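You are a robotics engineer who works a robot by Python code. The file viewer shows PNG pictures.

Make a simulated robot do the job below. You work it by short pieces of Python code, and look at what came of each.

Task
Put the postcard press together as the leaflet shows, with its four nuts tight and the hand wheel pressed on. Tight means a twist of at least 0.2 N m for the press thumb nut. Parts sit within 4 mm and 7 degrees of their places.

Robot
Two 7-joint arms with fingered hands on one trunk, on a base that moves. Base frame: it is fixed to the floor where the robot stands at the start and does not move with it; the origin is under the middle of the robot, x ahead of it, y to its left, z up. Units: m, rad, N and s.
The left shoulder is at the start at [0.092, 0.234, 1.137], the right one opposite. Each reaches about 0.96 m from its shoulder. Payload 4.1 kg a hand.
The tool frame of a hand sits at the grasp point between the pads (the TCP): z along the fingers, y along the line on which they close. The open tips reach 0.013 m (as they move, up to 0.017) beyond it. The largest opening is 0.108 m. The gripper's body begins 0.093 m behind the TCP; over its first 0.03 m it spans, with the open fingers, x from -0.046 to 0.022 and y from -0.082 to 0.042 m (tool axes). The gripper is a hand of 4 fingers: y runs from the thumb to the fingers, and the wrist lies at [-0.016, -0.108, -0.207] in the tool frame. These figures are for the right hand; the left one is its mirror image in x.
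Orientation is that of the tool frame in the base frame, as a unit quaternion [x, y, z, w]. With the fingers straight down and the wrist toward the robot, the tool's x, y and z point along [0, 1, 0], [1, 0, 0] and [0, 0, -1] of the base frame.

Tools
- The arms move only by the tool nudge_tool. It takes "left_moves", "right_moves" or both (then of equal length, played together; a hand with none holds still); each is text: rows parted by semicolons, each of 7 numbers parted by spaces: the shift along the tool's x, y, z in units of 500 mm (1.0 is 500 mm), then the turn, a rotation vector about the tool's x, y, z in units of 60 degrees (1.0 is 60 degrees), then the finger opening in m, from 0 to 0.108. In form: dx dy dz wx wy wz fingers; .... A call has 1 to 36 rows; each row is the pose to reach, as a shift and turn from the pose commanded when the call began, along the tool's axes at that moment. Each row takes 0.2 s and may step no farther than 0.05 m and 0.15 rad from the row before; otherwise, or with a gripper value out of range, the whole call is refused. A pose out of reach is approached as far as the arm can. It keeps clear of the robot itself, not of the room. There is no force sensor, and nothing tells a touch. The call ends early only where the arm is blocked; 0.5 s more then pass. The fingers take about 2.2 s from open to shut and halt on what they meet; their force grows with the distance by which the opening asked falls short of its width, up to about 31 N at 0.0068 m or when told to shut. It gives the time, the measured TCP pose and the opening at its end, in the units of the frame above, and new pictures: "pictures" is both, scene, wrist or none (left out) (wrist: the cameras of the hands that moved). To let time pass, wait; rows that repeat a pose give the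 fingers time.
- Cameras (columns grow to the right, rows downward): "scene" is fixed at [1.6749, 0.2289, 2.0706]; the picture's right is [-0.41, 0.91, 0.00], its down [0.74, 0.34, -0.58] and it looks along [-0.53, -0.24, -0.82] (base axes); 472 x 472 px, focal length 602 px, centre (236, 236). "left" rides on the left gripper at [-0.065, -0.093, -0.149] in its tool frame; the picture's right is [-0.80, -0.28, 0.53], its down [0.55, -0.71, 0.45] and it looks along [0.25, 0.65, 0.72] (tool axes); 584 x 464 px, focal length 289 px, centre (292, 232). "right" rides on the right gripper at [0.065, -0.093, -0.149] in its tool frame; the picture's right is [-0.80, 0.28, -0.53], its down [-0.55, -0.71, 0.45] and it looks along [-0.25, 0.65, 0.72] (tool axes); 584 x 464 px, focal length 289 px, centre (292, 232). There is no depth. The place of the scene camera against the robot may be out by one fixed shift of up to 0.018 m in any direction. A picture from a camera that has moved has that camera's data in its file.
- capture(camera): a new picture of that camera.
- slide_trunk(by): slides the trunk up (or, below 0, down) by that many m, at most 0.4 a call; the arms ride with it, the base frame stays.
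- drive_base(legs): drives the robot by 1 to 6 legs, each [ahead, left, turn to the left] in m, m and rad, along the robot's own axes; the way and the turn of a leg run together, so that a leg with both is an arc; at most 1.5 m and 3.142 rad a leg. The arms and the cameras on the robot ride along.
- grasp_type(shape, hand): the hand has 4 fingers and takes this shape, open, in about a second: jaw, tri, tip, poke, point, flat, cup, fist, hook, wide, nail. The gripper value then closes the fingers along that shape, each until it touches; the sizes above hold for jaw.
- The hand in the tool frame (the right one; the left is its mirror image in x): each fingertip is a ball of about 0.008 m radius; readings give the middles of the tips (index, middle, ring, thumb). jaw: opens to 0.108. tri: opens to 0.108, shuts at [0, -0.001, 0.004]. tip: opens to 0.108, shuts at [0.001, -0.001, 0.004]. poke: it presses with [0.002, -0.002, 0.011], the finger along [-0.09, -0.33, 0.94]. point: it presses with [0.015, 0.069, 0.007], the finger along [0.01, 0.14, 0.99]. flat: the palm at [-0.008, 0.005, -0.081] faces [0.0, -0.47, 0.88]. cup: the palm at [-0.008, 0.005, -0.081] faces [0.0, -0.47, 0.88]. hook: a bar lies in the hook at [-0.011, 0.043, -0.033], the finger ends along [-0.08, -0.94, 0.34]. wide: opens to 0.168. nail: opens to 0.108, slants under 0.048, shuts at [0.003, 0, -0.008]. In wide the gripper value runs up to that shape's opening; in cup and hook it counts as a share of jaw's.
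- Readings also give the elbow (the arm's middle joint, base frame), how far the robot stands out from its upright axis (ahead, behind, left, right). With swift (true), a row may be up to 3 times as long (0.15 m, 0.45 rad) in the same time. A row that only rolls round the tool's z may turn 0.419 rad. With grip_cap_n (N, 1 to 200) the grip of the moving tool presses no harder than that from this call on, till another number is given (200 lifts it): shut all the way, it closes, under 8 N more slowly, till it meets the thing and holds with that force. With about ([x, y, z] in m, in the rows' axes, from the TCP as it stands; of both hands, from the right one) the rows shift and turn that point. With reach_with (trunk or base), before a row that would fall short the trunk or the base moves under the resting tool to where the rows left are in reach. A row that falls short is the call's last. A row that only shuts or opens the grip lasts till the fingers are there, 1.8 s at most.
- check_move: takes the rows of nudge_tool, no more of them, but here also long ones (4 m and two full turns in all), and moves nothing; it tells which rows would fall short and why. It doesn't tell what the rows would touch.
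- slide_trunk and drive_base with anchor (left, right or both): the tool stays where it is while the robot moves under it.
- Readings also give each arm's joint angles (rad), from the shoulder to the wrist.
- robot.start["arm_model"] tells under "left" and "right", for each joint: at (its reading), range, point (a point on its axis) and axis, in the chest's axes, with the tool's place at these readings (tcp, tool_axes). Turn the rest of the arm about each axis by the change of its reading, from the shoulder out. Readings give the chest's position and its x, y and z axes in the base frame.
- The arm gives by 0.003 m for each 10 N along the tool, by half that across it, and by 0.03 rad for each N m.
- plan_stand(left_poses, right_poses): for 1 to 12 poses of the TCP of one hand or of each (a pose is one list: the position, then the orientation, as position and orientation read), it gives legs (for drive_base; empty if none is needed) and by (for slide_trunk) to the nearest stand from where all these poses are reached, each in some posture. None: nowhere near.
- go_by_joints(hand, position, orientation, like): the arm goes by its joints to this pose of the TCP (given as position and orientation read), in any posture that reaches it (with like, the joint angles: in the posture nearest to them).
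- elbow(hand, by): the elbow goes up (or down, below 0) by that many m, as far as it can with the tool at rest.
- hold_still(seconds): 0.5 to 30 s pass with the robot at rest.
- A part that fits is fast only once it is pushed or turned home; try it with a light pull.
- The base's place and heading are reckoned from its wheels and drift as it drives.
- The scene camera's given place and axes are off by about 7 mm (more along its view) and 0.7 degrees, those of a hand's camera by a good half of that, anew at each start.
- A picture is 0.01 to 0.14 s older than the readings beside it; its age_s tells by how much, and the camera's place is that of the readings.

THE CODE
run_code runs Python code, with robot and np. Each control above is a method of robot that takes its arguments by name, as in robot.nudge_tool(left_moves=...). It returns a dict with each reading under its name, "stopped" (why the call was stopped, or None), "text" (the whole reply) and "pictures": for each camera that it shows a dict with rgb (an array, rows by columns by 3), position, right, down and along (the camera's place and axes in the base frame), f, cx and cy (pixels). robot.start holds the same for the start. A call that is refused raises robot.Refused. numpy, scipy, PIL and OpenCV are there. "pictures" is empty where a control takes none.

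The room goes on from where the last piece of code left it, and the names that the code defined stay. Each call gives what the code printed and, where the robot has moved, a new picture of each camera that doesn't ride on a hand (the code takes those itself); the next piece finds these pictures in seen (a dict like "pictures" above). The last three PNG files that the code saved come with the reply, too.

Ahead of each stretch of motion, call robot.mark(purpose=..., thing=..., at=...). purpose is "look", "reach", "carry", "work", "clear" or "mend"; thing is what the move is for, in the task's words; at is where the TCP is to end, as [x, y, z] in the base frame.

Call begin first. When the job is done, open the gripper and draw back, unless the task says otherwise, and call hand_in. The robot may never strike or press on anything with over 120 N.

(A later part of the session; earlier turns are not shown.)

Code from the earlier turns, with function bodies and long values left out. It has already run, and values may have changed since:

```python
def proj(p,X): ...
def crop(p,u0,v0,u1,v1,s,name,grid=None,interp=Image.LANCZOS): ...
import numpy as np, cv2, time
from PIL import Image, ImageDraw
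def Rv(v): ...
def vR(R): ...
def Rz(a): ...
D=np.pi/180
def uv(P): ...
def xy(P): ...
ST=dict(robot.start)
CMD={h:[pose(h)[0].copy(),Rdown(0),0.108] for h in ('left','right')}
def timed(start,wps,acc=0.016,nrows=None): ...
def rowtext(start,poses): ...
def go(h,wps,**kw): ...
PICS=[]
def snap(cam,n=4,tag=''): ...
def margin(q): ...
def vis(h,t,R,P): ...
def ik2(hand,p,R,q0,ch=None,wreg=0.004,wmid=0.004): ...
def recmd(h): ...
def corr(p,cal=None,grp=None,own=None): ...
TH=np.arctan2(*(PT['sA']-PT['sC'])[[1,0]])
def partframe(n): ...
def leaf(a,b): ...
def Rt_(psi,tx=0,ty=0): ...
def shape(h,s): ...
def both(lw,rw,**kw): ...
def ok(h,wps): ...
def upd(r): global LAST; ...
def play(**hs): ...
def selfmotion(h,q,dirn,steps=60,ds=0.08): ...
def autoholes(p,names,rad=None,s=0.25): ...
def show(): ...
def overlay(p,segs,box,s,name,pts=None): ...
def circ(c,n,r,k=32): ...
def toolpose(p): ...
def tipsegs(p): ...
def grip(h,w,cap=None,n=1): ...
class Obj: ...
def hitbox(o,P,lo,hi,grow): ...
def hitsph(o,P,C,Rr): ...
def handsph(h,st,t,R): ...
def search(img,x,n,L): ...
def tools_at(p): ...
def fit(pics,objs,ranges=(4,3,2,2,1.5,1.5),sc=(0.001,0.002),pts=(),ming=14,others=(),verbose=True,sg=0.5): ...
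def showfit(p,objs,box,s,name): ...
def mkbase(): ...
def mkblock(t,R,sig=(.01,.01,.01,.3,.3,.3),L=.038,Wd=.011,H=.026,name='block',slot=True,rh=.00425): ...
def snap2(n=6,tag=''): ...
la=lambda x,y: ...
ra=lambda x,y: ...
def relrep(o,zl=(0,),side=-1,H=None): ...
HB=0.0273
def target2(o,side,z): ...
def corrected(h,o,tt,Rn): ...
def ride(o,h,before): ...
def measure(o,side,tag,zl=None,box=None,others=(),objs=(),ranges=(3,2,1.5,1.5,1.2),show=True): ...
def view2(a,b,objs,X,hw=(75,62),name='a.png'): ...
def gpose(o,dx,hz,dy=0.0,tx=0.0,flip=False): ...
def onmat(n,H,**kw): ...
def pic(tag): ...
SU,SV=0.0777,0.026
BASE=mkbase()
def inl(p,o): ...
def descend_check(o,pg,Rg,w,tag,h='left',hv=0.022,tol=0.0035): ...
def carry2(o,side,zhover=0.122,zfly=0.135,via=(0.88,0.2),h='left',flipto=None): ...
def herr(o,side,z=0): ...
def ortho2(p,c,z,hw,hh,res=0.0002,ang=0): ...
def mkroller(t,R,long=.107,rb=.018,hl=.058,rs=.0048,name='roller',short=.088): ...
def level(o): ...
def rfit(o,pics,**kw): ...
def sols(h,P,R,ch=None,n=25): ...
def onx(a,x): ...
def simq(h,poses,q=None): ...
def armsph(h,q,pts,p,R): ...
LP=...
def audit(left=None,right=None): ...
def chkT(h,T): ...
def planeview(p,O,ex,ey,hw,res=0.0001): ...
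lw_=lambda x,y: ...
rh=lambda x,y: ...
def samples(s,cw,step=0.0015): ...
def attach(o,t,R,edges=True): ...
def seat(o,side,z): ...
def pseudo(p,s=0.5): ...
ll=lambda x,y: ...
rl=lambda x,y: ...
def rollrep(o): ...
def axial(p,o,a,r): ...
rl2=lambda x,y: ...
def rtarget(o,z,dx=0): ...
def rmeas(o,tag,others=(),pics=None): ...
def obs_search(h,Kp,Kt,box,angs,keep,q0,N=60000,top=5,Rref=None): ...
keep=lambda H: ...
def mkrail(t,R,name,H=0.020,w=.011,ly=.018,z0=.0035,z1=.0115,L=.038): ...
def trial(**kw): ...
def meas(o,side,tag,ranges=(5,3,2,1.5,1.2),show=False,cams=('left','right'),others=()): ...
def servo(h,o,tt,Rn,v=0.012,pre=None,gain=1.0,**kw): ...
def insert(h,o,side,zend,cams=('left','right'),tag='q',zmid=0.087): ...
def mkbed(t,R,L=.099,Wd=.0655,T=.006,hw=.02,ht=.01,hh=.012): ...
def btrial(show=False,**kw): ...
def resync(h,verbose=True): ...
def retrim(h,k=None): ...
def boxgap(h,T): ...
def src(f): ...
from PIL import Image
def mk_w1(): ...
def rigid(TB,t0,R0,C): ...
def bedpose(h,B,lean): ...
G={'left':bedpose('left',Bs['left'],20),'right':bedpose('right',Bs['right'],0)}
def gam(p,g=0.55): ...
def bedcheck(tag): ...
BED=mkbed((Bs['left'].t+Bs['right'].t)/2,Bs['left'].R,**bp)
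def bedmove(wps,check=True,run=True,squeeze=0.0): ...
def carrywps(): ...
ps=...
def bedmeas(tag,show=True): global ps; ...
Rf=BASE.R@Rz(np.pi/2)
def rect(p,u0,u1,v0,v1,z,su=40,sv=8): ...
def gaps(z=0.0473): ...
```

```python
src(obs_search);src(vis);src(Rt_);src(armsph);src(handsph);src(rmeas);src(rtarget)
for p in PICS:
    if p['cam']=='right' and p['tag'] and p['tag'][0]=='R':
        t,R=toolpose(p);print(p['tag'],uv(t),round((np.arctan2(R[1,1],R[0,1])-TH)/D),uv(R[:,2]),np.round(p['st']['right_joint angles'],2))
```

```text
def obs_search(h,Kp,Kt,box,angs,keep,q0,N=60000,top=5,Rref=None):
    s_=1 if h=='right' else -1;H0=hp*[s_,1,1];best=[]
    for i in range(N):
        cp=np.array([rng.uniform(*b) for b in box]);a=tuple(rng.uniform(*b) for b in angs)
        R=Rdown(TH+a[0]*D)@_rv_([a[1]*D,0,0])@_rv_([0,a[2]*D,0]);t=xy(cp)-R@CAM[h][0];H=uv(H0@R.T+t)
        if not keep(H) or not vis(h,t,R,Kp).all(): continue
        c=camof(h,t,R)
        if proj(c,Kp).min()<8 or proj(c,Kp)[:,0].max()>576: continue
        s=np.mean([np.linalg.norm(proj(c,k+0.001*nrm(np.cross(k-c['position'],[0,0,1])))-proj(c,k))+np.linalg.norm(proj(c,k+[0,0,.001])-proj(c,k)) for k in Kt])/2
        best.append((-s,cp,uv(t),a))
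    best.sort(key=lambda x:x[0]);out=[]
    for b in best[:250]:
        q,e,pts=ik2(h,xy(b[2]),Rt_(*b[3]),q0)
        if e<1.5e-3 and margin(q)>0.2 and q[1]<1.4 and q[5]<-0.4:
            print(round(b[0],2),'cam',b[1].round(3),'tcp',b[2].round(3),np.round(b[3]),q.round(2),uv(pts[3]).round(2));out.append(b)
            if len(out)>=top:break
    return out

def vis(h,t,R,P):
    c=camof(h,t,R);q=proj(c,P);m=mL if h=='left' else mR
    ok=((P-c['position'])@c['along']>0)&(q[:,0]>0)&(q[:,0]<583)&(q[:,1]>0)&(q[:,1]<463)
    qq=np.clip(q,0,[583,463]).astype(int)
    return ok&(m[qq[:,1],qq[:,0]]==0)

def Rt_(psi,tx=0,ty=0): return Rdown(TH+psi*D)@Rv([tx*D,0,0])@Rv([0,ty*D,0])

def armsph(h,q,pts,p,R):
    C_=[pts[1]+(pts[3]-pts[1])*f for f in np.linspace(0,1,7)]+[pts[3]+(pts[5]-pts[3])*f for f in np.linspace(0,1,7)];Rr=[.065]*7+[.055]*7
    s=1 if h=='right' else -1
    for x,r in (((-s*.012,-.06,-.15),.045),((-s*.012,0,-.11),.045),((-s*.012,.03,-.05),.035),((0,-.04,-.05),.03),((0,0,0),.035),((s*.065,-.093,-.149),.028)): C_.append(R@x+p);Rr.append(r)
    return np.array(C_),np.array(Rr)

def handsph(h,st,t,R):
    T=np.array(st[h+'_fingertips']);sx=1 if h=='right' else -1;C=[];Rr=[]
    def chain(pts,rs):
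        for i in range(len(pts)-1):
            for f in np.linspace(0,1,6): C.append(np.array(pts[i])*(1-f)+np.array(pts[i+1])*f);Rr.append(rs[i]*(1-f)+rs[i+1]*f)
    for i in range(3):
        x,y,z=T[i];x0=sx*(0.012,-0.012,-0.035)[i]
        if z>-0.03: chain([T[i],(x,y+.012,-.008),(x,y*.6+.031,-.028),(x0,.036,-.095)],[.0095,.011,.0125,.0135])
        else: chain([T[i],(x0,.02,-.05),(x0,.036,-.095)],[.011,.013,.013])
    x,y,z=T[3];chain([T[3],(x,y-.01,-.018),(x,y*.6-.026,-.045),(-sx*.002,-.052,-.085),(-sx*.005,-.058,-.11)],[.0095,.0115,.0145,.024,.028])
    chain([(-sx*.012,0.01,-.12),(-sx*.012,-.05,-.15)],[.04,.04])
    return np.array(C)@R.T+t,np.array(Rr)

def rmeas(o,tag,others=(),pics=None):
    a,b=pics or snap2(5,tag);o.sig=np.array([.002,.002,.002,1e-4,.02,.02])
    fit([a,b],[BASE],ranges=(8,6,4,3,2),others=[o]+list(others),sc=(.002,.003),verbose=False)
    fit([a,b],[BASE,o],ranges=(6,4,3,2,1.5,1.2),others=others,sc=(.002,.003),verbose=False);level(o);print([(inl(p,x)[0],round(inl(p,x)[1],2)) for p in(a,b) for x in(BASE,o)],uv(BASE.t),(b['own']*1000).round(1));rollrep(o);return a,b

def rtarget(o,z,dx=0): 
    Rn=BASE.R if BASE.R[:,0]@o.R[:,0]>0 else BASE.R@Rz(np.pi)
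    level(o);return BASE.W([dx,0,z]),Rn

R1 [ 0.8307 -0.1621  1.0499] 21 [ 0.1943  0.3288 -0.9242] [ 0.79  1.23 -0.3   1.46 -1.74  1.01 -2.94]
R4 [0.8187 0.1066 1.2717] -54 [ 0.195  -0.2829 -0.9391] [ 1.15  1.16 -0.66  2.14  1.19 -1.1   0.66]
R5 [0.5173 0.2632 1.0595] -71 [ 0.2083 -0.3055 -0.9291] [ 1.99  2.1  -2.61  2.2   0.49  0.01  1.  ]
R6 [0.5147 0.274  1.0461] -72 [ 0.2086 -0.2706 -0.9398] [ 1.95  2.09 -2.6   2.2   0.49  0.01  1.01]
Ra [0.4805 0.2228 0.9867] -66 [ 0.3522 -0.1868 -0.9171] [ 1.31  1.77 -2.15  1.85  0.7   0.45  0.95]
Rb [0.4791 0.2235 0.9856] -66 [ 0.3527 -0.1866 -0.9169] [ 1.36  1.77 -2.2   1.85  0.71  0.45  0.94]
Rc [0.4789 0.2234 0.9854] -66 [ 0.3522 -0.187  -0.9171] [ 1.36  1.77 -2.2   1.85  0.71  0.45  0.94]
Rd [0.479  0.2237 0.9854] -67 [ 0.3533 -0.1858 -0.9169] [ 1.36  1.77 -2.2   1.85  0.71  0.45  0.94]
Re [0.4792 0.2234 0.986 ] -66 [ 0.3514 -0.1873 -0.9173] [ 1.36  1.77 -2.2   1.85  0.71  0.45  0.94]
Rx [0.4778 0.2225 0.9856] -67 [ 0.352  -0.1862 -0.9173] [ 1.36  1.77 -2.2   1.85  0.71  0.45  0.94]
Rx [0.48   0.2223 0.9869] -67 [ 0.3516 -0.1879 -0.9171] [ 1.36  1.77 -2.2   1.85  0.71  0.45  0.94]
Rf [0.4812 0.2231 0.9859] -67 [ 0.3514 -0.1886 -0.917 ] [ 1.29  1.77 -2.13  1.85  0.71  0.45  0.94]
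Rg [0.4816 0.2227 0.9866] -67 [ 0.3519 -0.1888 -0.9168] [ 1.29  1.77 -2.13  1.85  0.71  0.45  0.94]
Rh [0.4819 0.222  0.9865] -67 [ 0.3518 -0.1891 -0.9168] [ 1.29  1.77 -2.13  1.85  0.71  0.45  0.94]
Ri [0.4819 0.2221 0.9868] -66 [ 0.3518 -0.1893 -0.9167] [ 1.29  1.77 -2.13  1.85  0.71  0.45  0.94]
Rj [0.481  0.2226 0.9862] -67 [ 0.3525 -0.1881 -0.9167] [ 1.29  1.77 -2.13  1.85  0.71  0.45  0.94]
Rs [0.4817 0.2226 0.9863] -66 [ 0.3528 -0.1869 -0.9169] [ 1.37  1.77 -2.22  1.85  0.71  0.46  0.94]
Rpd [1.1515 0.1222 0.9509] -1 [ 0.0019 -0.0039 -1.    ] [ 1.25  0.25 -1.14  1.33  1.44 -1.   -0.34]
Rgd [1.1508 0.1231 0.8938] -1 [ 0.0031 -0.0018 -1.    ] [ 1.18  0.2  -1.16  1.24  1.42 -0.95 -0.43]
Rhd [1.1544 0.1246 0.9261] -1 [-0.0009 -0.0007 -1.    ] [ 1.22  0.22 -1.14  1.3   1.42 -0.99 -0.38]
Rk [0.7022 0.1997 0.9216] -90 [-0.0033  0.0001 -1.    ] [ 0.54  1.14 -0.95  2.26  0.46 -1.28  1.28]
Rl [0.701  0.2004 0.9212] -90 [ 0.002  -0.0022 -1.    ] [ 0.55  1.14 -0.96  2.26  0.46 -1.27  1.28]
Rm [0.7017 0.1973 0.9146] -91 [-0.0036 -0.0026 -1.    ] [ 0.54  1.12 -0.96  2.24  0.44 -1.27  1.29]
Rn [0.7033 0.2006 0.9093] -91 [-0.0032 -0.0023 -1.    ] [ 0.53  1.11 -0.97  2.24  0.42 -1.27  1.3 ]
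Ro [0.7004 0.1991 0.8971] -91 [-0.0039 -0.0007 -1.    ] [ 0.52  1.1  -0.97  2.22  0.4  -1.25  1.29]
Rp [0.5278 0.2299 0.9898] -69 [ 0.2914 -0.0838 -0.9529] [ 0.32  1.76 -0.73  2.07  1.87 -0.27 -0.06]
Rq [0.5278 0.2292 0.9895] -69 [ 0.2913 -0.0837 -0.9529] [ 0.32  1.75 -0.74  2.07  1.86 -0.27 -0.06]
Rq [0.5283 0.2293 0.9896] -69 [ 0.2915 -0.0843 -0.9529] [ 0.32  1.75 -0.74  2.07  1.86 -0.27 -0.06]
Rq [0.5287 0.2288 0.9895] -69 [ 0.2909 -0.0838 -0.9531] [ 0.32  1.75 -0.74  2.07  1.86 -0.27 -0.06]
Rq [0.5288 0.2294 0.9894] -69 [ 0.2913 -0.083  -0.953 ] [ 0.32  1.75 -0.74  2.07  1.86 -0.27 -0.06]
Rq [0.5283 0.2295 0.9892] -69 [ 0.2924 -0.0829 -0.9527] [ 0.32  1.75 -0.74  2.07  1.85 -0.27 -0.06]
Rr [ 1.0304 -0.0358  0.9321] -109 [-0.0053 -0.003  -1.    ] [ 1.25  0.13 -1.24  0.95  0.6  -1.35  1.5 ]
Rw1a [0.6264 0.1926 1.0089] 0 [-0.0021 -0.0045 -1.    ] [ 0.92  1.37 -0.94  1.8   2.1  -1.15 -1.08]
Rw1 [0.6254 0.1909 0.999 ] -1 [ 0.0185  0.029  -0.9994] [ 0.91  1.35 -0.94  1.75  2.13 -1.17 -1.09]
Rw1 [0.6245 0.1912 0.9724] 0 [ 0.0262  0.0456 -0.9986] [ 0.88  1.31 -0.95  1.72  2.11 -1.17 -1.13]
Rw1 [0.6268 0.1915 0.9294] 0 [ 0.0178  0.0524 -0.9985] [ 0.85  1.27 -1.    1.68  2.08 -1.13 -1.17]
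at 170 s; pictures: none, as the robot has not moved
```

```python
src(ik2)
STUD={'A':(1,1),'B':(1,-1),'C':(-1,1),'D':(-1,-1)}
def studp(k,z): return BASE.W([STUD[k][0]*SU,STUD[k][1]*SV,z])
def psirange(h,P,du=0,dv=0,q0=None,psi0=None):
    Ps=P-xy([du,dv,0]);psi0=psi0 if psi0 is not None else -90;out=[]
    q0=np.array(q0 if q0 is not None else ([.6,1.1,-.95,2.2,.5,-1.27,1.28] if h=='right' else [1.2,.2,-1.2,1.4,.6,-1.2,1.3]))
    q0,e,pts=ik2(h,Ps,Rt_(psi0),q0,wreg=0.002,wmid=0.002)
    for sg in(-1,1):
        q=q0;last=None
        for k in range(0,50):
            ps_=psi0+sg*5*k;q,e,pts=ik2(h,Ps,Rt_(ps_),q,wreg=0.006,wmid=0.002)
            C_,Rr=armsph(h,q,pts,Ps,Rt_(ps_));gap=(np.linalg.norm((C_+xy([du,dv,0]))[:,None]-LP,axis=2)-Rr[:,None]).min()
            if e>0.001 or margin(q)<0.12 or gap<0.012: out.append((last,'ik' if gap>=0.012 else 'leaf',q.round(1).tolist()));break
            last=ps_
        else: out.append((last,'',q.round(1).tolist()))
    return out
for du in(0,-0.12):
  for h in('left','right'):
    for k in 'ABCD': print(du,h,k,psirange(h,studp(k,0.115),du))
```

```text
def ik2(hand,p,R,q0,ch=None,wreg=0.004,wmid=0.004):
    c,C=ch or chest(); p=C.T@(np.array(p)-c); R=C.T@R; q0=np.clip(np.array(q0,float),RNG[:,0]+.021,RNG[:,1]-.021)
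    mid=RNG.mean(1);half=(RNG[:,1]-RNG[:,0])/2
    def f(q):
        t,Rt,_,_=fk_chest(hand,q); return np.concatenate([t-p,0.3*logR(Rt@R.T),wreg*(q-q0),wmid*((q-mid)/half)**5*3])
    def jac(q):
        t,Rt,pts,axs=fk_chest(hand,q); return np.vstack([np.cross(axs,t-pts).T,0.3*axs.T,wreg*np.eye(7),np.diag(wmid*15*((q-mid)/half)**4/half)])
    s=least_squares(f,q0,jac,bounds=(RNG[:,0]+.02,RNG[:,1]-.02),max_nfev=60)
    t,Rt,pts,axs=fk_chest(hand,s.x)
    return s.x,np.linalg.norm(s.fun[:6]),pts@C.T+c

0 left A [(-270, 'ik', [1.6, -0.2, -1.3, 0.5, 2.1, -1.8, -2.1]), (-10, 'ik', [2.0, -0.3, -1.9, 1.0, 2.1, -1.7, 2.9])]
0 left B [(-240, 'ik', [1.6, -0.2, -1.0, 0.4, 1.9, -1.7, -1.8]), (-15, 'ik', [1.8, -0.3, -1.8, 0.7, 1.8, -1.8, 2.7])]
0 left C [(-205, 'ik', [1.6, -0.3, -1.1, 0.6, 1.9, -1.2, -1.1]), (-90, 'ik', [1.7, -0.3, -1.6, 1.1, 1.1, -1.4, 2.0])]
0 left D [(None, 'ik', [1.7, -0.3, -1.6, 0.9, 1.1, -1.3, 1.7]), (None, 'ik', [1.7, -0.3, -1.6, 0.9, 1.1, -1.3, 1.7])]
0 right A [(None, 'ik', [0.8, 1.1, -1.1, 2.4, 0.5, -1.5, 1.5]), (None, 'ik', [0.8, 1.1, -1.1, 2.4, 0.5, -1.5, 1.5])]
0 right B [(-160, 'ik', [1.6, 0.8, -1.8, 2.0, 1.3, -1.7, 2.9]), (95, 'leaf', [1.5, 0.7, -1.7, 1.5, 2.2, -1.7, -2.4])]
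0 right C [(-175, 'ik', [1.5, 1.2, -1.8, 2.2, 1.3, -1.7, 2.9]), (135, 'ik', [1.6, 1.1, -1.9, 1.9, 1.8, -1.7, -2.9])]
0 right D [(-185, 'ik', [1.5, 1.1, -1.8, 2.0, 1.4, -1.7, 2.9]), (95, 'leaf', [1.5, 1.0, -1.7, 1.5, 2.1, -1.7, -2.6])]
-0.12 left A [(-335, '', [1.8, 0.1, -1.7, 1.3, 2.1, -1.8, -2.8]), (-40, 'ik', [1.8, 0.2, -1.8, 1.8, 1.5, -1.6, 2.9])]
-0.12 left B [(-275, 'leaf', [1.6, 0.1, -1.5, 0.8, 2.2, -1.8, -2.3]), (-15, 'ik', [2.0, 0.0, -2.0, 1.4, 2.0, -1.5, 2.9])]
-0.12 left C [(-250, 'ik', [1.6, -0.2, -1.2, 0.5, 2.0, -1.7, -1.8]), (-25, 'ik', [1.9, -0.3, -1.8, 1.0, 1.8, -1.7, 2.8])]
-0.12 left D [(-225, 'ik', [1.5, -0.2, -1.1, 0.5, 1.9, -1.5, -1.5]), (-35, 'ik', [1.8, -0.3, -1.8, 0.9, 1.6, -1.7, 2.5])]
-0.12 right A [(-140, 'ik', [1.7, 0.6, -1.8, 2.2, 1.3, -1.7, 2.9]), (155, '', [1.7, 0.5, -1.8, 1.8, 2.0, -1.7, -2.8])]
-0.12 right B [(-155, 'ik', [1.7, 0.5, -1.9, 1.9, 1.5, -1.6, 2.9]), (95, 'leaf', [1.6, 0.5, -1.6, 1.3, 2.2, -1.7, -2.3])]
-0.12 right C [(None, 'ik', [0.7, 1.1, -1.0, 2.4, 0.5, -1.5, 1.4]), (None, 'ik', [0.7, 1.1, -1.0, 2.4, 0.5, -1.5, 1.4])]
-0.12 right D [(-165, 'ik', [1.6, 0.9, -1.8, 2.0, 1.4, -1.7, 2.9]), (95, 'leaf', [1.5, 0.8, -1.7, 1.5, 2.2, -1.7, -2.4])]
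at 170 s; pictures: none, as the robot has not moved
```

```python
o3=onmat('o3',HB,rh=.0044);o4=onmat('o4',HB,rh=.0044)
print(uv(o3.t),uv(o4.t),[(np.arctan2(o.R[1,0],o.R[0,0])-TH)/D for o in(o3,o4)])
for dxr,dxl in((-0.018,0.018),(0.018,-0.018)):
    pg3,Rg3=gpose(o3,dxr,0.0195);pg4,Rg4=gpose(o4,dxl,0.0195)
    print(uv(pg3),uv(pg4),[(np.arctan2(R[1,1],R[0,1])-TH)/D for R in(Rg3,Rg4)])
    pl0=CMD['left'][0];pr0=CMD['right'][0]
    lw=[dict(p=pl0+xy([0,0.01,0.085]),w=0.06,v=0.025,r=0.03),dict(p=xy([0.98,0.15,1.03]),R=Rt_(-170,0,10),r=0.06),dict(p=pg4+[0,0,0.07],R=Rg4,r=0.02),dict(p=pg4)]
    rw=[dict(p=pr0+[0,0,0.08],w=0.06,v=0.025,r=0.03),dict(p=xy([0.85,0.26,1.02]),R=Rt_(-30),r=0.06),dict(p=pg3+[0,0,0.07],R=Rg3,r=0.02),dict(p=pg3)]
    TL=timed(CMD['left'],lw);TRr=timed(CMD['right'],rw,nrows=len(TL)+3);print(len(TL),len(TRr));audit(TL,TRr)
```

```text
[1.077  0.0703 0.868 ] [ 1.2375 -0.0372  0.868 ] [np.float64(-18.796868314028583), np.float64(-24.001051467797048)]
[1.0595 0.0763 0.8913] [ 1.2535 -0.0443  0.8913] [np.float64(-108.7968683140286), np.float64(-114.00105146779705)]
23 26
left ik err 0.0000 margin 0.48 end q [ 1.1   0.82 -1.34  1.2   1.27 -0.62  0.29] leaflet gap 0.064
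right ik err 0.0004 margin 0.12 end q [ 1.31  0.22 -1.59  1.37  0.73 -1.41  1.95] leaflet gap 0.059
arm gap 0.023
[1.0936 0.0647 0.8913] [ 1.2206 -0.0297  0.8913] [np.float64(-108.7968683140286), np.float64(-114.00105146779705)]
22 25
left ik err 0.0000 margin 0.48 end q [ 1.09  0.82 -1.34  1.3   1.13 -0.65  0.45] leaflet gap 0.063
right ik err 0.0004 margin 0.12 end q [ 1.32  0.12 -1.58  1.21  0.75 -1.38  1.89] leaflet gap 0.065
arm gap -0.004
at 170 s; pictures: none, as the robot has not moved
```

```python
pg3,Rg3=gpose(o3,-0.018,0.0195);pg4,Rg4=gpose(o4,0.018,0.0195)
def chk2(TL,TRr):
    n=max(len(TL),len(TRr));TL=list(TL)+[TL[-1]]*(n-len(TL));TRr=list(TRr)+[TRr[-1]]*(n-len(TRr))
    ix=np.linspace(0,n-1,min(36,n)).astype(int)
    r=robot.check_move(left_moves=rowtext(CMD['left'],[TL[i] for i in ix]),right_moves=rowtext(CMD['right'],[TRr[i] for i in ix]))
    good='short' not in r['text'];print(n,'rows',r['text'][:22] if good else r['text']);return good
robot.mark(purpose='clear',thing='bed',at=(CMD['right'][0]+[0,0,0.08]).tolist())
play(left=[(CMD['left'][0],CMD['left'][1],0.054)],right=[(CMD['right'][0],CMD['right'][1],0.054)],grip_cap_n=12)
bedmeas('bed4',show=False)
lw=[dict(p=pl0+xy([0,0.012,0.09]),w=0.06,v=0.025,r=0.02),dict(p=xy([0.98,0.15,1.035]),R=Rt_(-170,0,10),r=0.06),dict(p=pg4+[0,0,0.06],R=Rg4,w=0.09)]
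rw=[dict(p=pr0+[0,0,0.085],w=0.06,v=0.025,r=0.02),dict(p=xy([0.85,0.26,1.02]),R=Rt_(-25),r=0.06),dict(p=pg3+[0,0,0.06],R=Rg3,w=0.09)]
TL=timed(CMD['left'],lw);TRr=timed(CMD['right'],rw,nrows=len(TL)+3);audit(TL,TRr)
if chk2(TL,TRr):
    robot.mark(purpose='reach',thing='upper orange blocks',at=pg3.tolist())
    play(left=TL,right=TRr)
    shape('left','tri');shape('right','tri')
    for h,o in(('left',o4),('right',o3)):
        resync(h);p=snap(h,4,h[0]+'o');o.sig=np.array([.003,.003,.001,1e-4,1e-4,.03]);fit([p],[o],sc=(1e-5,1e-5))
        q=proj(corr(p),o.t).astype(int);showfit(p,[o],(q[0]-90,q[1]-90,q[0]+90,q[1]+90),4,h+'.png')
```

```text
left t=172.1 p [ 0.7033 -0.0678  0.9352] uv [0.6985 0.1066 0.9352] err mm [-0.9 -1.3 -1.9] rot mrad [-2.1  1.  -3.5] w 0.0561 q [1.414, 0.077, -1.557, 1.225, 1.025, -0.588, 0.059]
right t=172.1 p [0.7506 0.1141 0.9341] uv [0.6997 0.2946 0.9341] err mm [0.3 0.7 3.5] rot mrad [ 1.9 -0.7 -1.9] w 0.0632 q [1.251, 1.47, -1.688, 2.239, 1.869, -0.524, -0.819]
bed4 [(279, 0.89), (258, 0.79), (60, 0.85), (304, 0.63)] centre [-0.5  0.3 41.5] rot [ 0.37 -0.08  0.31] edges [[65.2, -37.3, 41.4], [-65.8, -38.0, 41.2], [64.8, 38.7, 41.9], [-66.2, 38.0, 41.7]]
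left ik err 0.0000 margin 0.48 end q [ 1.17  0.89 -1.33  1.29  1.3  -0.7   0.32] leaflet gap 0.063
right ik err 0.0004 margin 0.13 end q [ 1.37  0.27 -1.51  1.46  0.78 -1.5   1.91] leaflet gap 0.062
arm gap 0.021
24 rows every row is in reach

left t=178.1 p [ 1.2045 -0.351   0.9489] uv [ 1.2538 -0.0451  0.9489] err mm [ 0.1 -0.9 -2.4] rot mrad [-3.8  1.3 -1.7] w 0.0908 q [1.213, 0.913, -1.405, 1.333, 1.309, -0.658, 0.37]
right t=178.1 p [ 1.0452 -0.1834  0.9534] uv [1.0583 0.0783 0.9534] err mm [-0.7  2.3  2.1] rot mrad [ 4.4  0.8 -0.2] w 0.0894 q [1.309, 0.272, -1.428, 1.491, 0.716, -1.573, 1.871]
left tri 0.1028 [[-0.0089, 0.0608, 0.0039], [0.0097, 0.0582, 0.0049], [0.0273, -0.0077, -0.0603], [0.0065, -0.0607, 0.0015]]
right tri 0.1026 [[0.0093, 0.0613, 0.0034], [-0.01, 0.0584, 0.0032], [-0.0272, -0.0085, -0.0596], [-0.0071, -0.0612, 0.0025]]
left cam-derived minus cmd mm [ 0.1  0.4 -0.8] mrad [-2.2  0.8 -1.7]
   lo o4 205 med|r| 0.05 in 1.00;
   o4 t [ 1.2382 -0.0377  0.8679] moved [ 0.8 -0.6 -0.   0.   0.  -1.2] sd [0.1 0.2 0.3 0.1 0.1 1.4]
   own lo [-0.  0.  0. -0. -0. -0.]
right cam-derived minus cmd mm [-1.6  0.3  1.3] mrad [1.9 0.7 0.6]
   ro o3 205 med|r| 0.10 in 1.00;
   o3 t [1.0772 0.068  0.8669] moved [ 0.2 -2.3 -1.1 -0.  -0.   0.6] sd [0.2 0.1 0.4 0.1 0.1 1.5]
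   own ro [ 0.  0.  0.  0.  0. -0.]
at 180 s; pictures: scene, left.png, right.png
```

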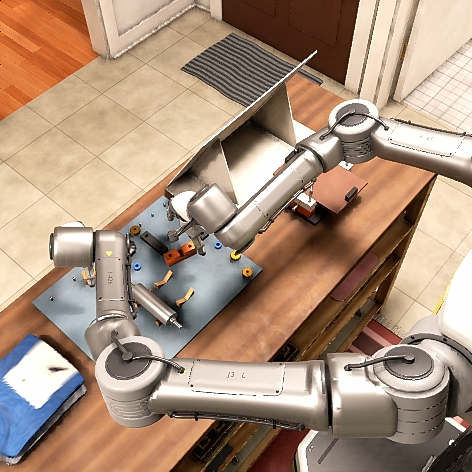

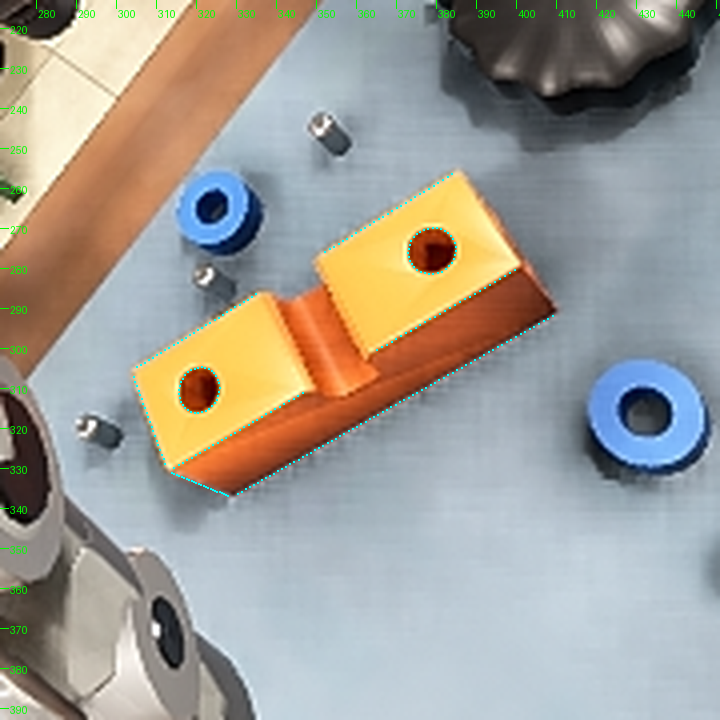

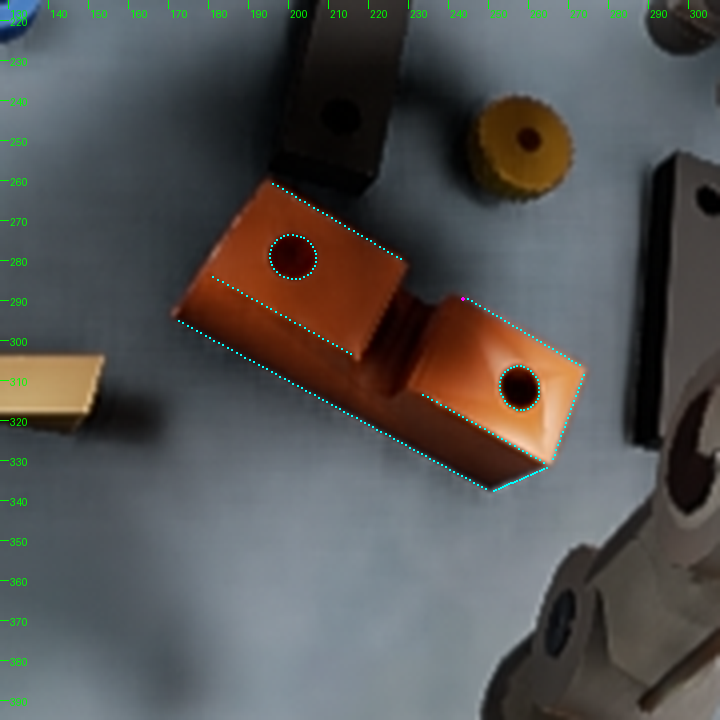

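```python
BED.t=BASE.W([-0.0003,0.0005,0.040]);BED.R=BASE.R@Rz(np.pi/2)
def descend2(items,w,hv=0.022,tol=0.0035,og=0.6):
    T={}
    for h,(o,pg,Rg) in items.items():
        retrim(h);t,R=recmd(h);off=(CMD[h][0]-t)*og
        T[h]=[dict(p=pg+off+[0,0,hv],R=Rg,w=w+0.004,v=0.018,r=0.012),dict(p=pg+off,w=w,v=0.012)]
    if len(T)==2: both(T['left'],T['right'])
    else: go(h,T[h])
    good=True
    for h,(o,pg,Rg) in items.items():
        resync(h);p=snap(h,3,h[0]+'d');t0=o.t.copy();R0_=o.R.copy();o.sig=np.array([.003,.003,.001,1e-4,1e-4,.03])
        fit([p],[o],sc=(1e-5,1e-5),verbose=False);n,f=inl(p,o);d=np.linalg.norm(o.t-t0)
        t,R=toolpose(p);print(h,'check',n,round(f,2),'moved %.1f mm'%(d*1000),'in tool',((o.t-t)@R*1000).round(1),'yaw %.1f'%(vR(o.R@R0_.T)[2]/D))
        g=n>40 and f>0.7 and d<tol;good&=g
        if not g: showfit(p,[o],(170,170,410,410),4,h+'.png')
    return good
pg3,Rg3=gpose(o3,-0.018,0.0195);pg4,Rg4=gpose(o4,0.018,0.0195)
if descend2({'left':(o4,pg4,Rg4),'right':(o3,pg3,Rg3)},0.040):
    play(left=[(CMD['left'][0],CMD['left'][1],0.0)],right=[(CMD['right'][0],CMD['right'][1],0.0)],grip_cap_n=12)
    for h,o in(('left',o4),('right',o3)):
        p=snap(h,4,h[0]+'g');o.sig=np.array([.003,.003,.001,.02,.02,.05]);fit([p],[o],sc=(1e-5,1e-5),verbose=False);t,R=toolpose(p)
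        print(h,inl(p,o),((o.t-t)@R*1000).round(1),(vR(R.T@o.R@np.diag([1,-1,-1]))/D).round(1),ST[h+'_fingertips']);showfit(p,[o],(190,200,390,380),4,h+'.png')
```

```text
left t=182.0 p [ 1.2058 -0.352   0.8905] uv [ 1.2553 -0.0458  0.8905] err mm [ 1.3 -0.5 -1.2] rot mrad [-3.1  3.2 -0.5] w 0.043 q [1.152, 0.845, -1.438, 1.237, 1.288, -0.571, 0.347]
right t=182.0 p [ 1.0459 -0.1864  0.8906] uv [1.0597 0.0756 0.8906] err mm [-0.2  1.9  0.9] rot mrad [4.4 0.8 1.2] w 0.0421 q [1.241, 0.223, -1.497, 1.384, 0.651, -1.475, 1.887]
left cam-derived minus cmd mm [ 1.1  1.1 -0.1] mrad [-1.5  0.8 -2.7]
left check 167 0.98 moved 0.8 mm in tool [-18.3   0.7  22.8] yaw -0.1
right cam-derived minus cmd mm [ 0.1 -0.5 -1.1] mrad [3.4 1.6 1.5]
right check 108 0.92 moved 1.8 mm in tool [19.   0.2 22.7] yaw -0.0
left t=183.9 p [ 1.2055 -0.3521  0.8908] uv [ 1.255  -0.0459  0.8908] err mm [ 1.  -0.6 -0.9] rot mrad [-3.8  1.3 -0.5] w 0.017 q [1.152, 0.845, -1.438, 1.239, 1.286, -0.571, 0.349]
right t=183.9 p [ 1.0458 -0.1866  0.8907] uv [1.0596 0.0754 0.8907] err mm [-0.3  1.7  1. ] rot mrad [4.4 0.8 1.2] w 0.0176 q [1.241, 0.223, -1.497, 1.384, 0.649, -1.475, 1.887]
left (127, np.float64(1.0)) [-18.2  -0.8  23.1] [ 0.7 -0.  -2.7] [[-0.0088, 0.0147, 0.0039], [0.0094, 0.0143, 0.0041], [0.0266, -0.0064, -0.0657], [0.0011, -0.0181, 0.0032]]
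right (80, np.float64(0.9125)) [18.6  0.3 22.7] [ 1.  -0.6  1. ] [[0.0092, 0.0161, 0.0035], [-0.0102, 0.0163, 0.0045], [-0.0281, -0.0067, -0.0661], [0.0002, -0.0171, 0.0032]]
at 184 s; pictures: scene, left.png, right.png
```

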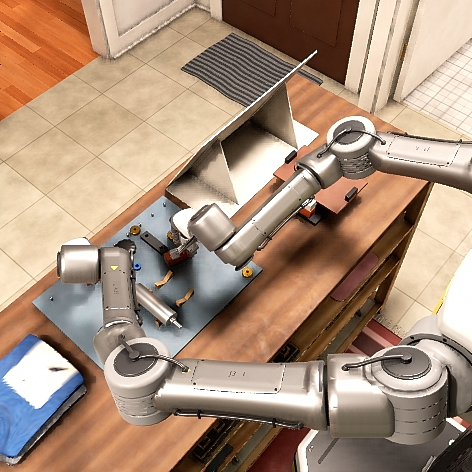

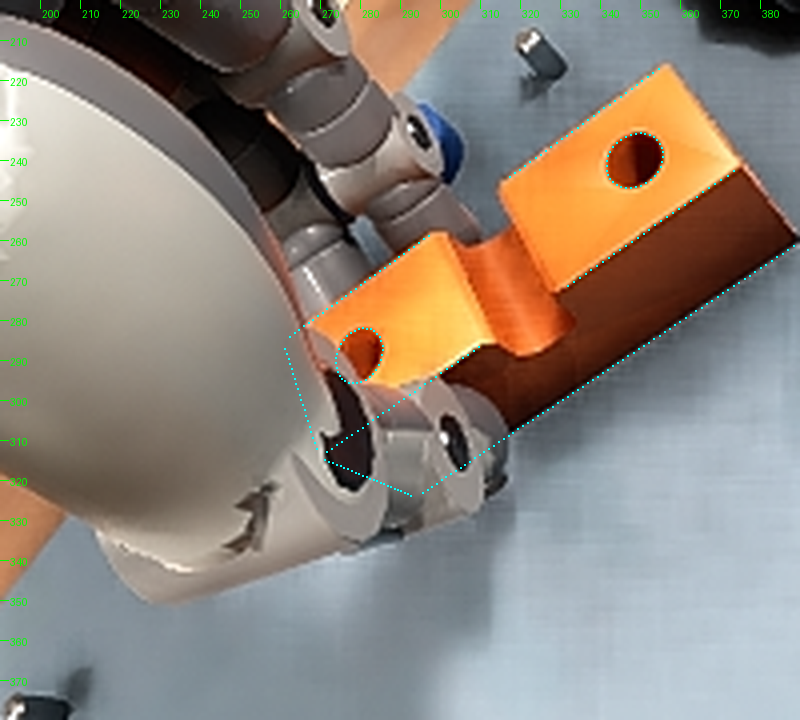

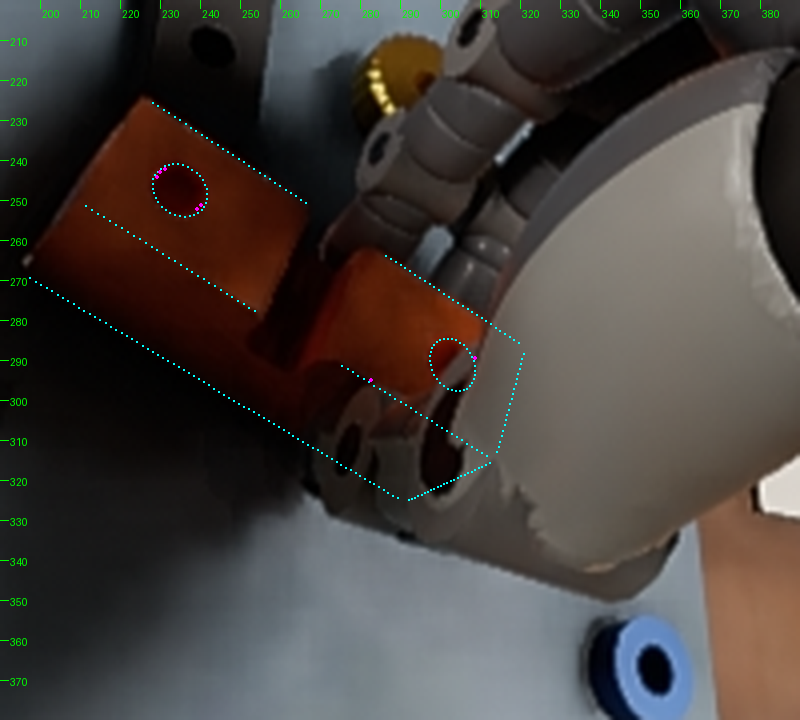

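```python
attach(BED,(BED.t-BASE.t)@BASE.R,np.round(BASE.R.T@BED.R),edges=False)
def hoverpose(h,o,side,z=0.122):
    tt,Rn=target2(o,side,z);want=0 if h=='right' else -180
    for Rk in(Rn,Rn@Rz(np.pi)):
        p,R=corrected(h,o,tt,Rk)
        if np.cos(np.arctan2(R[1,1],R[0,1])-TH-want*D)>0: return p,R
def slerp(A,B,f): return A@Rv(vR(A.T@B)*f)
pR,RR=hoverpose('right',o3,-1);pL,RL=hoverpose('left',o4,1)
pr0,Rr0=CMD['right'][:2];pl0,Rl0=CMD['left'][:2]
rw=[dict(p=pr0+[0,0,0.06],v=0.025,r=0.03),dict(p=xy([0.88,0.2,pR[2]+0.013]),R=slerp(Rr0,RR,0.75),r=0.06),dict(p=pR+[0,0,0.013],R=RR,r=0.012),dict(p=pR,v=0.012)]
lw=[dict(p=pl0+[0,0,0.07],v=0.02,r=0.03),dict(p=xy([1.05,0.14,pL[2]+0.0]),R=slerp(Rl0,RL,0.8),r=0.06),dict(p=pL+xy([0.05,0,0.013]),R=RL,r=0.02),dict(p=pL+[0,0,0.008],r=0.006),dict(p=pL,v=0.012)]
TRr=timed(CMD['right'],rw);TL=timed(CMD['left'],lw,nrows=len(TRr)+1);print(len(TRr),len(TL));audit(TL,TRr);print(boxgap('left',TL),boxgap('right',TRr))
def meas2(items,tag,ranges=(5,3,2,1.5,1.2),show=False):
    tl={h:recmd(h) for h in CMD};ps=[gam(snap(c,5,c[0].upper()+tag),0.75) for c in('left','right')];objs=[o for o,s in items.values()]
    for p in ps: p['tools']=tl
    for o in objs: o.sig=np.array([.003]*3+[.05]*3)
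    fit(ps,[BASE]+objs,ranges=ranges,verbose=False,sc=(.0012,.002))
    print(tag,'base',[(inl(p,BASE)[0],float(round(inl(p,BASE)[1],2))) for p in ps],uv(BASE.t))
    for h,(o,side) in items.items():
        q=(o.W([[-SV,0,0],[SV,0,0]])-BASE.t)@BASE.R;own=ps[h=='right']
        print('  ',h,[(inl(p,o)[0],float(round(inl(p,o)[1],2))) for p in ps],'holes',[((x-[side*SU,np.sign(x[1])*SV,0])*1000).round(1).tolist() for x in q],'tilt',((BASE.R.T@o.R)[:2,2]/D).round(1))
        o.good=inl(own,o)[1]>0.7 and inl(own,BASE)[1]>0.65
    if show or not all(o.good for o in objs):
        showfit(ps[0],[BASE]+objs,(220,130,480,400),3.6,'a.png');showfit(ps[1],[BASE]+objs,(104,130,364,400),3.6,'b.png')
    return ps
if chk2(TL,TRr):
    robot.mark(purpose='carry',thing='upper orange blocks',at=(pR-[0,0,0.07]).tolist())
    b={h:recmd(h) for h in CMD};play(left=TL,right=TRr)
    for h,o in(('left',o4),('right',o3)): ride(o,h,b[h]);resync(h)
    IT={'left':(o4,1),'right':(o3,-1)};ps=meas2(IT,'ub',show=True)
```

```text
21 22
left ik err 0.0000 margin 0.66 end q [ 1.44  0.31 -1.3   1.51  1.59 -0.89 -0.21] leaflet gap 0.064
right ik err 0.0002 margin 0.32 end q [ 1.03  1.36 -1.06  1.69  2.2  -1.18 -1.17] leaflet gap 0.049
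arm gap 0.025
0.059953277306885384 0.04354219869386231
22 rows every row is in reach

left t=189.6 p [ 0.795  -0.0166  1.0173] uv [0.7748 0.1787 1.0173] err mm [-0.5 -2.  -1.3] rot mrad [3.  1.9 0.4] w 0.0157 q [1.482, 0.335, -1.368, 1.527, 1.642, -0.82, -0.215]
right t=189.6 p [0.6468 0.0236 1.0194] uv [0.6213 0.1814 1.0194] err mm [0.6 1.1 0. ] rot mrad [0.8 0.2 2.4] w 0.0176 q [1.25, 1.393, -1.37, 1.7, 2.323, -1.07, -1.251]
left cam-derived minus cmd mm [ 1.1 -2.4 -3.3] mrad [ 0.8  2.7 -3.1]
right cam-derived minus cmd mm [-0.4  0.2 -1.3] mrad [-1.3  0.3  2.7]
ub base [(622, 0.88), (550, 0.93)] [0.6998 0.1993 0.8738]
   left [(164, 0.92), (133, 0.99)] holes [[-0.3, -3.0, 116.1], [-0.4, -2.9, 118.7]] tilt [-0.3  2.9]
   right [(126, 0.96), (155, 0.95)] holes [[-1.2, -2.9, 122.2], [-1.2, -3.1, 117.7]] tilt [0.2 5.1]
at 190 s; pictures: scene, a.png, b.png
```

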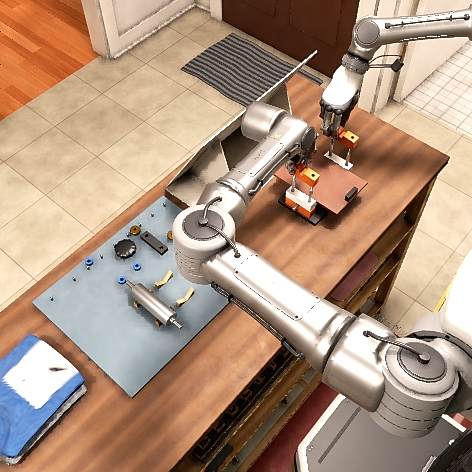

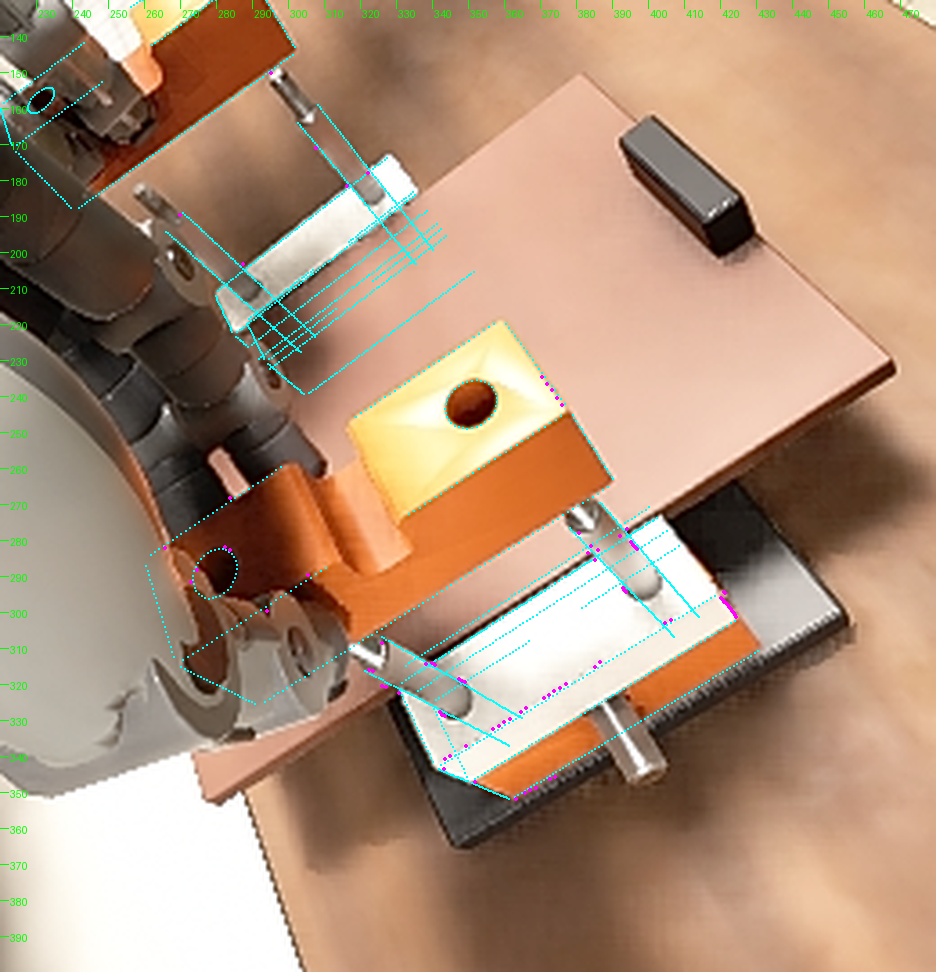

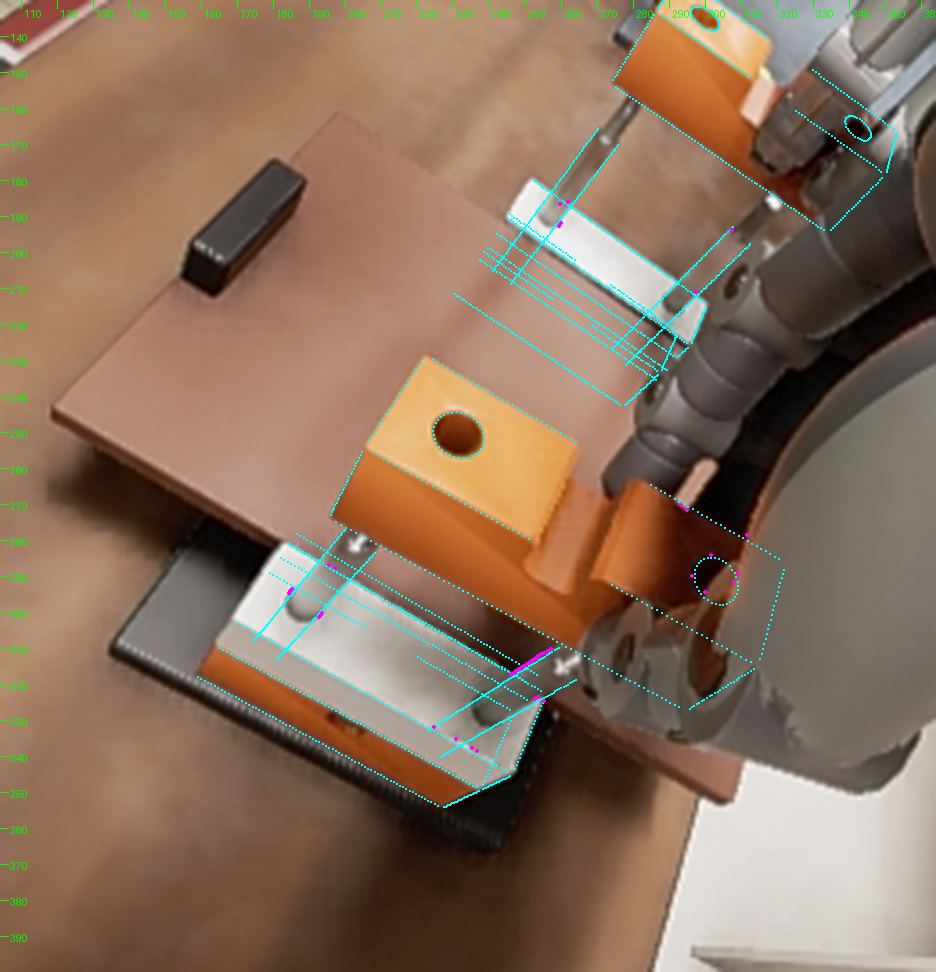

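```python
def servo2(items,z,v,gain,pre=False):
    b={h:recmd(h) for h in items};T={}
    for h,(o,side) in items.items():
        tt,Rn=target2(o,side,z);e,tl,z0=herr(o,side);g=gain if gain else(1.0 if e>0.002 else 0.7)
        tt=np.array([o.t[0]+(tt[0]-o.t[0])*g,o.t[1]+(tt[1]-o.t[1])*g,tt[2]]);p,R=corrected(h,o,tt,Rn)
        T[h]=[dict(p=p,R=R,v=v,om=0.07)]
        if pre: T[h]=[dict(p=p+[0,0,z0-z-0.002],R=R,v=v,om=0.07,r=0.003),dict(p=p,v=v)]
    if len(T)==2: both(T['left'],T['right'])
    else: go(h,T[h])
    for h in items: ride(items[h][0],h,b[h])
def insert2(items,zend,tag,zmid=0.087,zh=0.1138):
    for h in items: retrim(h)
    def off():
        out={}
        for h,(o,s) in items.items():
            e,tl,z=herr(o,s)
            if not(e<0.0011 and tl<1.2 and z<zh+0.005): out[h]=(o,s)
        return out
    for i in range(4):
        if not off(): break
        servo2(off(),zh,0.008,None);meas2(items,tag)
        if not all(o.good for o,s in items.values()): print('poor fit');return False
    if off(): print('not centred');return False
    servo2(items,zmid,0.005,0.5,pre=True);meas2(items,tag,ranges=(7,5,3,2,1.5,1.2))
    for o,s in items.values():
        e,tl,z=herr(o,s)
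        if not(o.good and z<zmid+0.0035 and tl<2.2): print('not past the shoulders');meas2(items,tag,show=True);return False
    if zend<zmid: servo2(items,zend,0.012,0.5);meas2(items,tag,ranges=(7,5,3,2,1.5,1.2),show=True)
    return True
print(insert2(IT,0.0488,'ub'))
```

```text
left t=190.5 p [ 0.7968 -0.0149  1.0122] uv [0.7762 0.1808 1.0122] err mm [ 0.2 -1.4 -1.3] rot mrad [ 2.3 -0.2 -4.7] w 0.0157 q [1.464, 0.323, -1.342, 1.489, 1.703, -0.852, -0.257]
right t=190.5 p [0.6475 0.0256 1.0125] uv [0.6215 0.1835 1.0125] err mm [0.1 2.6 1.1] rot mrad [-0.5 -3.5  2.5] w 0.0176 q [1.246, 1.346, -1.372, 1.627, 2.356, -1.152, -1.237]
ub base [(542, 0.86), (578, 0.93)] [0.6994 0.2007 0.8741]
   left [(157, 0.92), (134, 0.99)] holes [[1.0, 0.8, 114.2], [0.0, 0.8, 113.9]] tilt [-0.2 -0.3]
   right [(125, 0.97), (155, 0.97)] holes [[0.5, 0.7, 114.8], [0.5, 0.7, 114.7]] tilt [-0.4  0.1]
left t=191.2 p [ 0.7972 -0.015   1.0119] uv [0.7766 0.1808 1.0119] err mm [ 0.7 -1.  -1.5] rot mrad [ 2.9 -5.9 -4.1] w 0.0158 q [1.466, 0.328, -1.351, 1.501, 1.686, -0.838, -0.225]
ub base [(556, 0.9), (562, 0.91)] [0.6998 0.2005 0.8742]
   left [(158, 0.92), (132, 0.99)] holes [[1.2, 1.1, 113.6], [0.3, 1.1, 114.1]] tilt [0.5 0.5]
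   right [(129, 1.0), (155, 0.97)] holes [[0.4, 1.6, 115.6], [-0.2, 1.6, 116.3]] tilt [-1.1 -0.9]
left t=191.9 p [ 0.7973 -0.0159  1.0118] uv [0.7769 0.18   1.0118] err mm [ 1.4 -1.  -1.3] rot mrad [ 0.3 -0.7 -0.1] w 0.0158 q [1.47, 0.326, -1.354, 1.497, 1.679, -0.838, -0.202]
right t=191.9 p [0.6486 0.0229 1.0114] uv [0.6232 0.1812 1.0114] err mm [1.2 0.7 1.8] rot mrad [-0.4 -0.5  0.9] w 0.0167 q [1.253, 1.349, -1.379, 1.648, 2.325, -1.126, -1.211]
ub base [(597, 0.87), (580, 0.92)] [0.7004 0.2001 0.8745]
   left [(158, 0.94), (133, 0.97)] holes [[0.3, -0.2, 114.1], [0.3, -0.2, 114.2]] tilt [0.1 0.1]
   right [(130, 0.97), (154, 0.98)] holes [[0.8, 0.2, 113.0], [0.3, 0.2, 114.5]] tilt [ 0.5 -1.6]
right t=192.8 p [0.6457 0.0233 1.0121] uv [0.6203 0.1808 1.0121] err mm [-1.   0.4  1.9] rot mrad [5.1 0.  4.5] w 0.0164 q [1.243, 1.368, -1.374, 1.672, 2.323, -1.094, -1.22]
ub base [(599, 0.86), (583, 0.92)] [0.7002 0.1999 0.8746]
   left [(157, 0.9), (134, 0.93)] holes [[0.2, -0.2, 114.0], [0.3, -0.2, 114.3]] tilt [0.1 0.3]
   right [(130, 0.98), (163, 0.96)] holes [[-0.7, 0.3, 113.2], [-0.4, 0.3, 113.3]] tilt [-0.3 -0.1]
left t=194.5 p [ 0.7955 -0.0146  0.9862] uv [0.7748 0.1808 0.9862] err mm [-0.2  0.2  0.3] rot mrad [ 0.2 -6.2 -1.5] w 0.0158 q [1.435, 0.304, -1.374, 1.47, 1.656, -0.824, -0.22]
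right t=194.5 p [0.6468 0.0247 0.985 ] uv [0.621  0.1825 0.985 ] err mm [-0.4  2.1  1. ] rot mrad [-0.4  2.6 -2.1] w 0.0161 q [1.203, 1.346, -1.379, 1.667, 2.293, -1.054, -1.236]
ub base [(454, 0.85), (450, 0.9)] [0.7002 0.1994 0.8746]
   left [(161, 0.89), (135, 0.98)] holes [[-0.6, 0.2, 87.9], [-0.5, 0.2, 88.1]] tilt [-0.   0.3]
   right [(132, 1.0), (160, 0.95)] holes [[0.4, -0.5, 87.6], [0.6, -0.5, 87.1]] tilt [-0.2  0.5]
left t=195.8 p [ 0.7969 -0.0165  0.9467] uv [0.7766 0.1793 0.9467] err mm [ 1.  -1.4  0. ] rot mrad [-5.1 -1.   0.2] w 0.0154 q [1.389, 0.279, -1.41, 1.436, 1.632, -0.782, -0.248]
right t=195.8 p [0.6463 0.0234 0.9454] uv [0.6209 0.1811 0.9454] err mm [-0.8  0.7  0.1] rot mrad [-0.3  2.3 -5.6] w 0.0162 q [1.145, 1.3, -1.382, 1.634, 2.265, -1.019, -1.264]
ub base [(220, 0.97), (256, 0.92)] [0.6992 0.1991 0.8744]
   left [(153, 0.9), (122, 0.93)] holes [[0.3, 0.2, 50.4], [0.2, 0.2, 50.4]] tilt [-0.3 -0. ]
   right [(124, 0.86), (148, 0.95)] holes [[0.2, 0.4, 49.1], [0.4, 0.4, 49.2]] tilt [-0.3 -0.2]
True
at 196 s; pictures: scene, a.png, b.png
```

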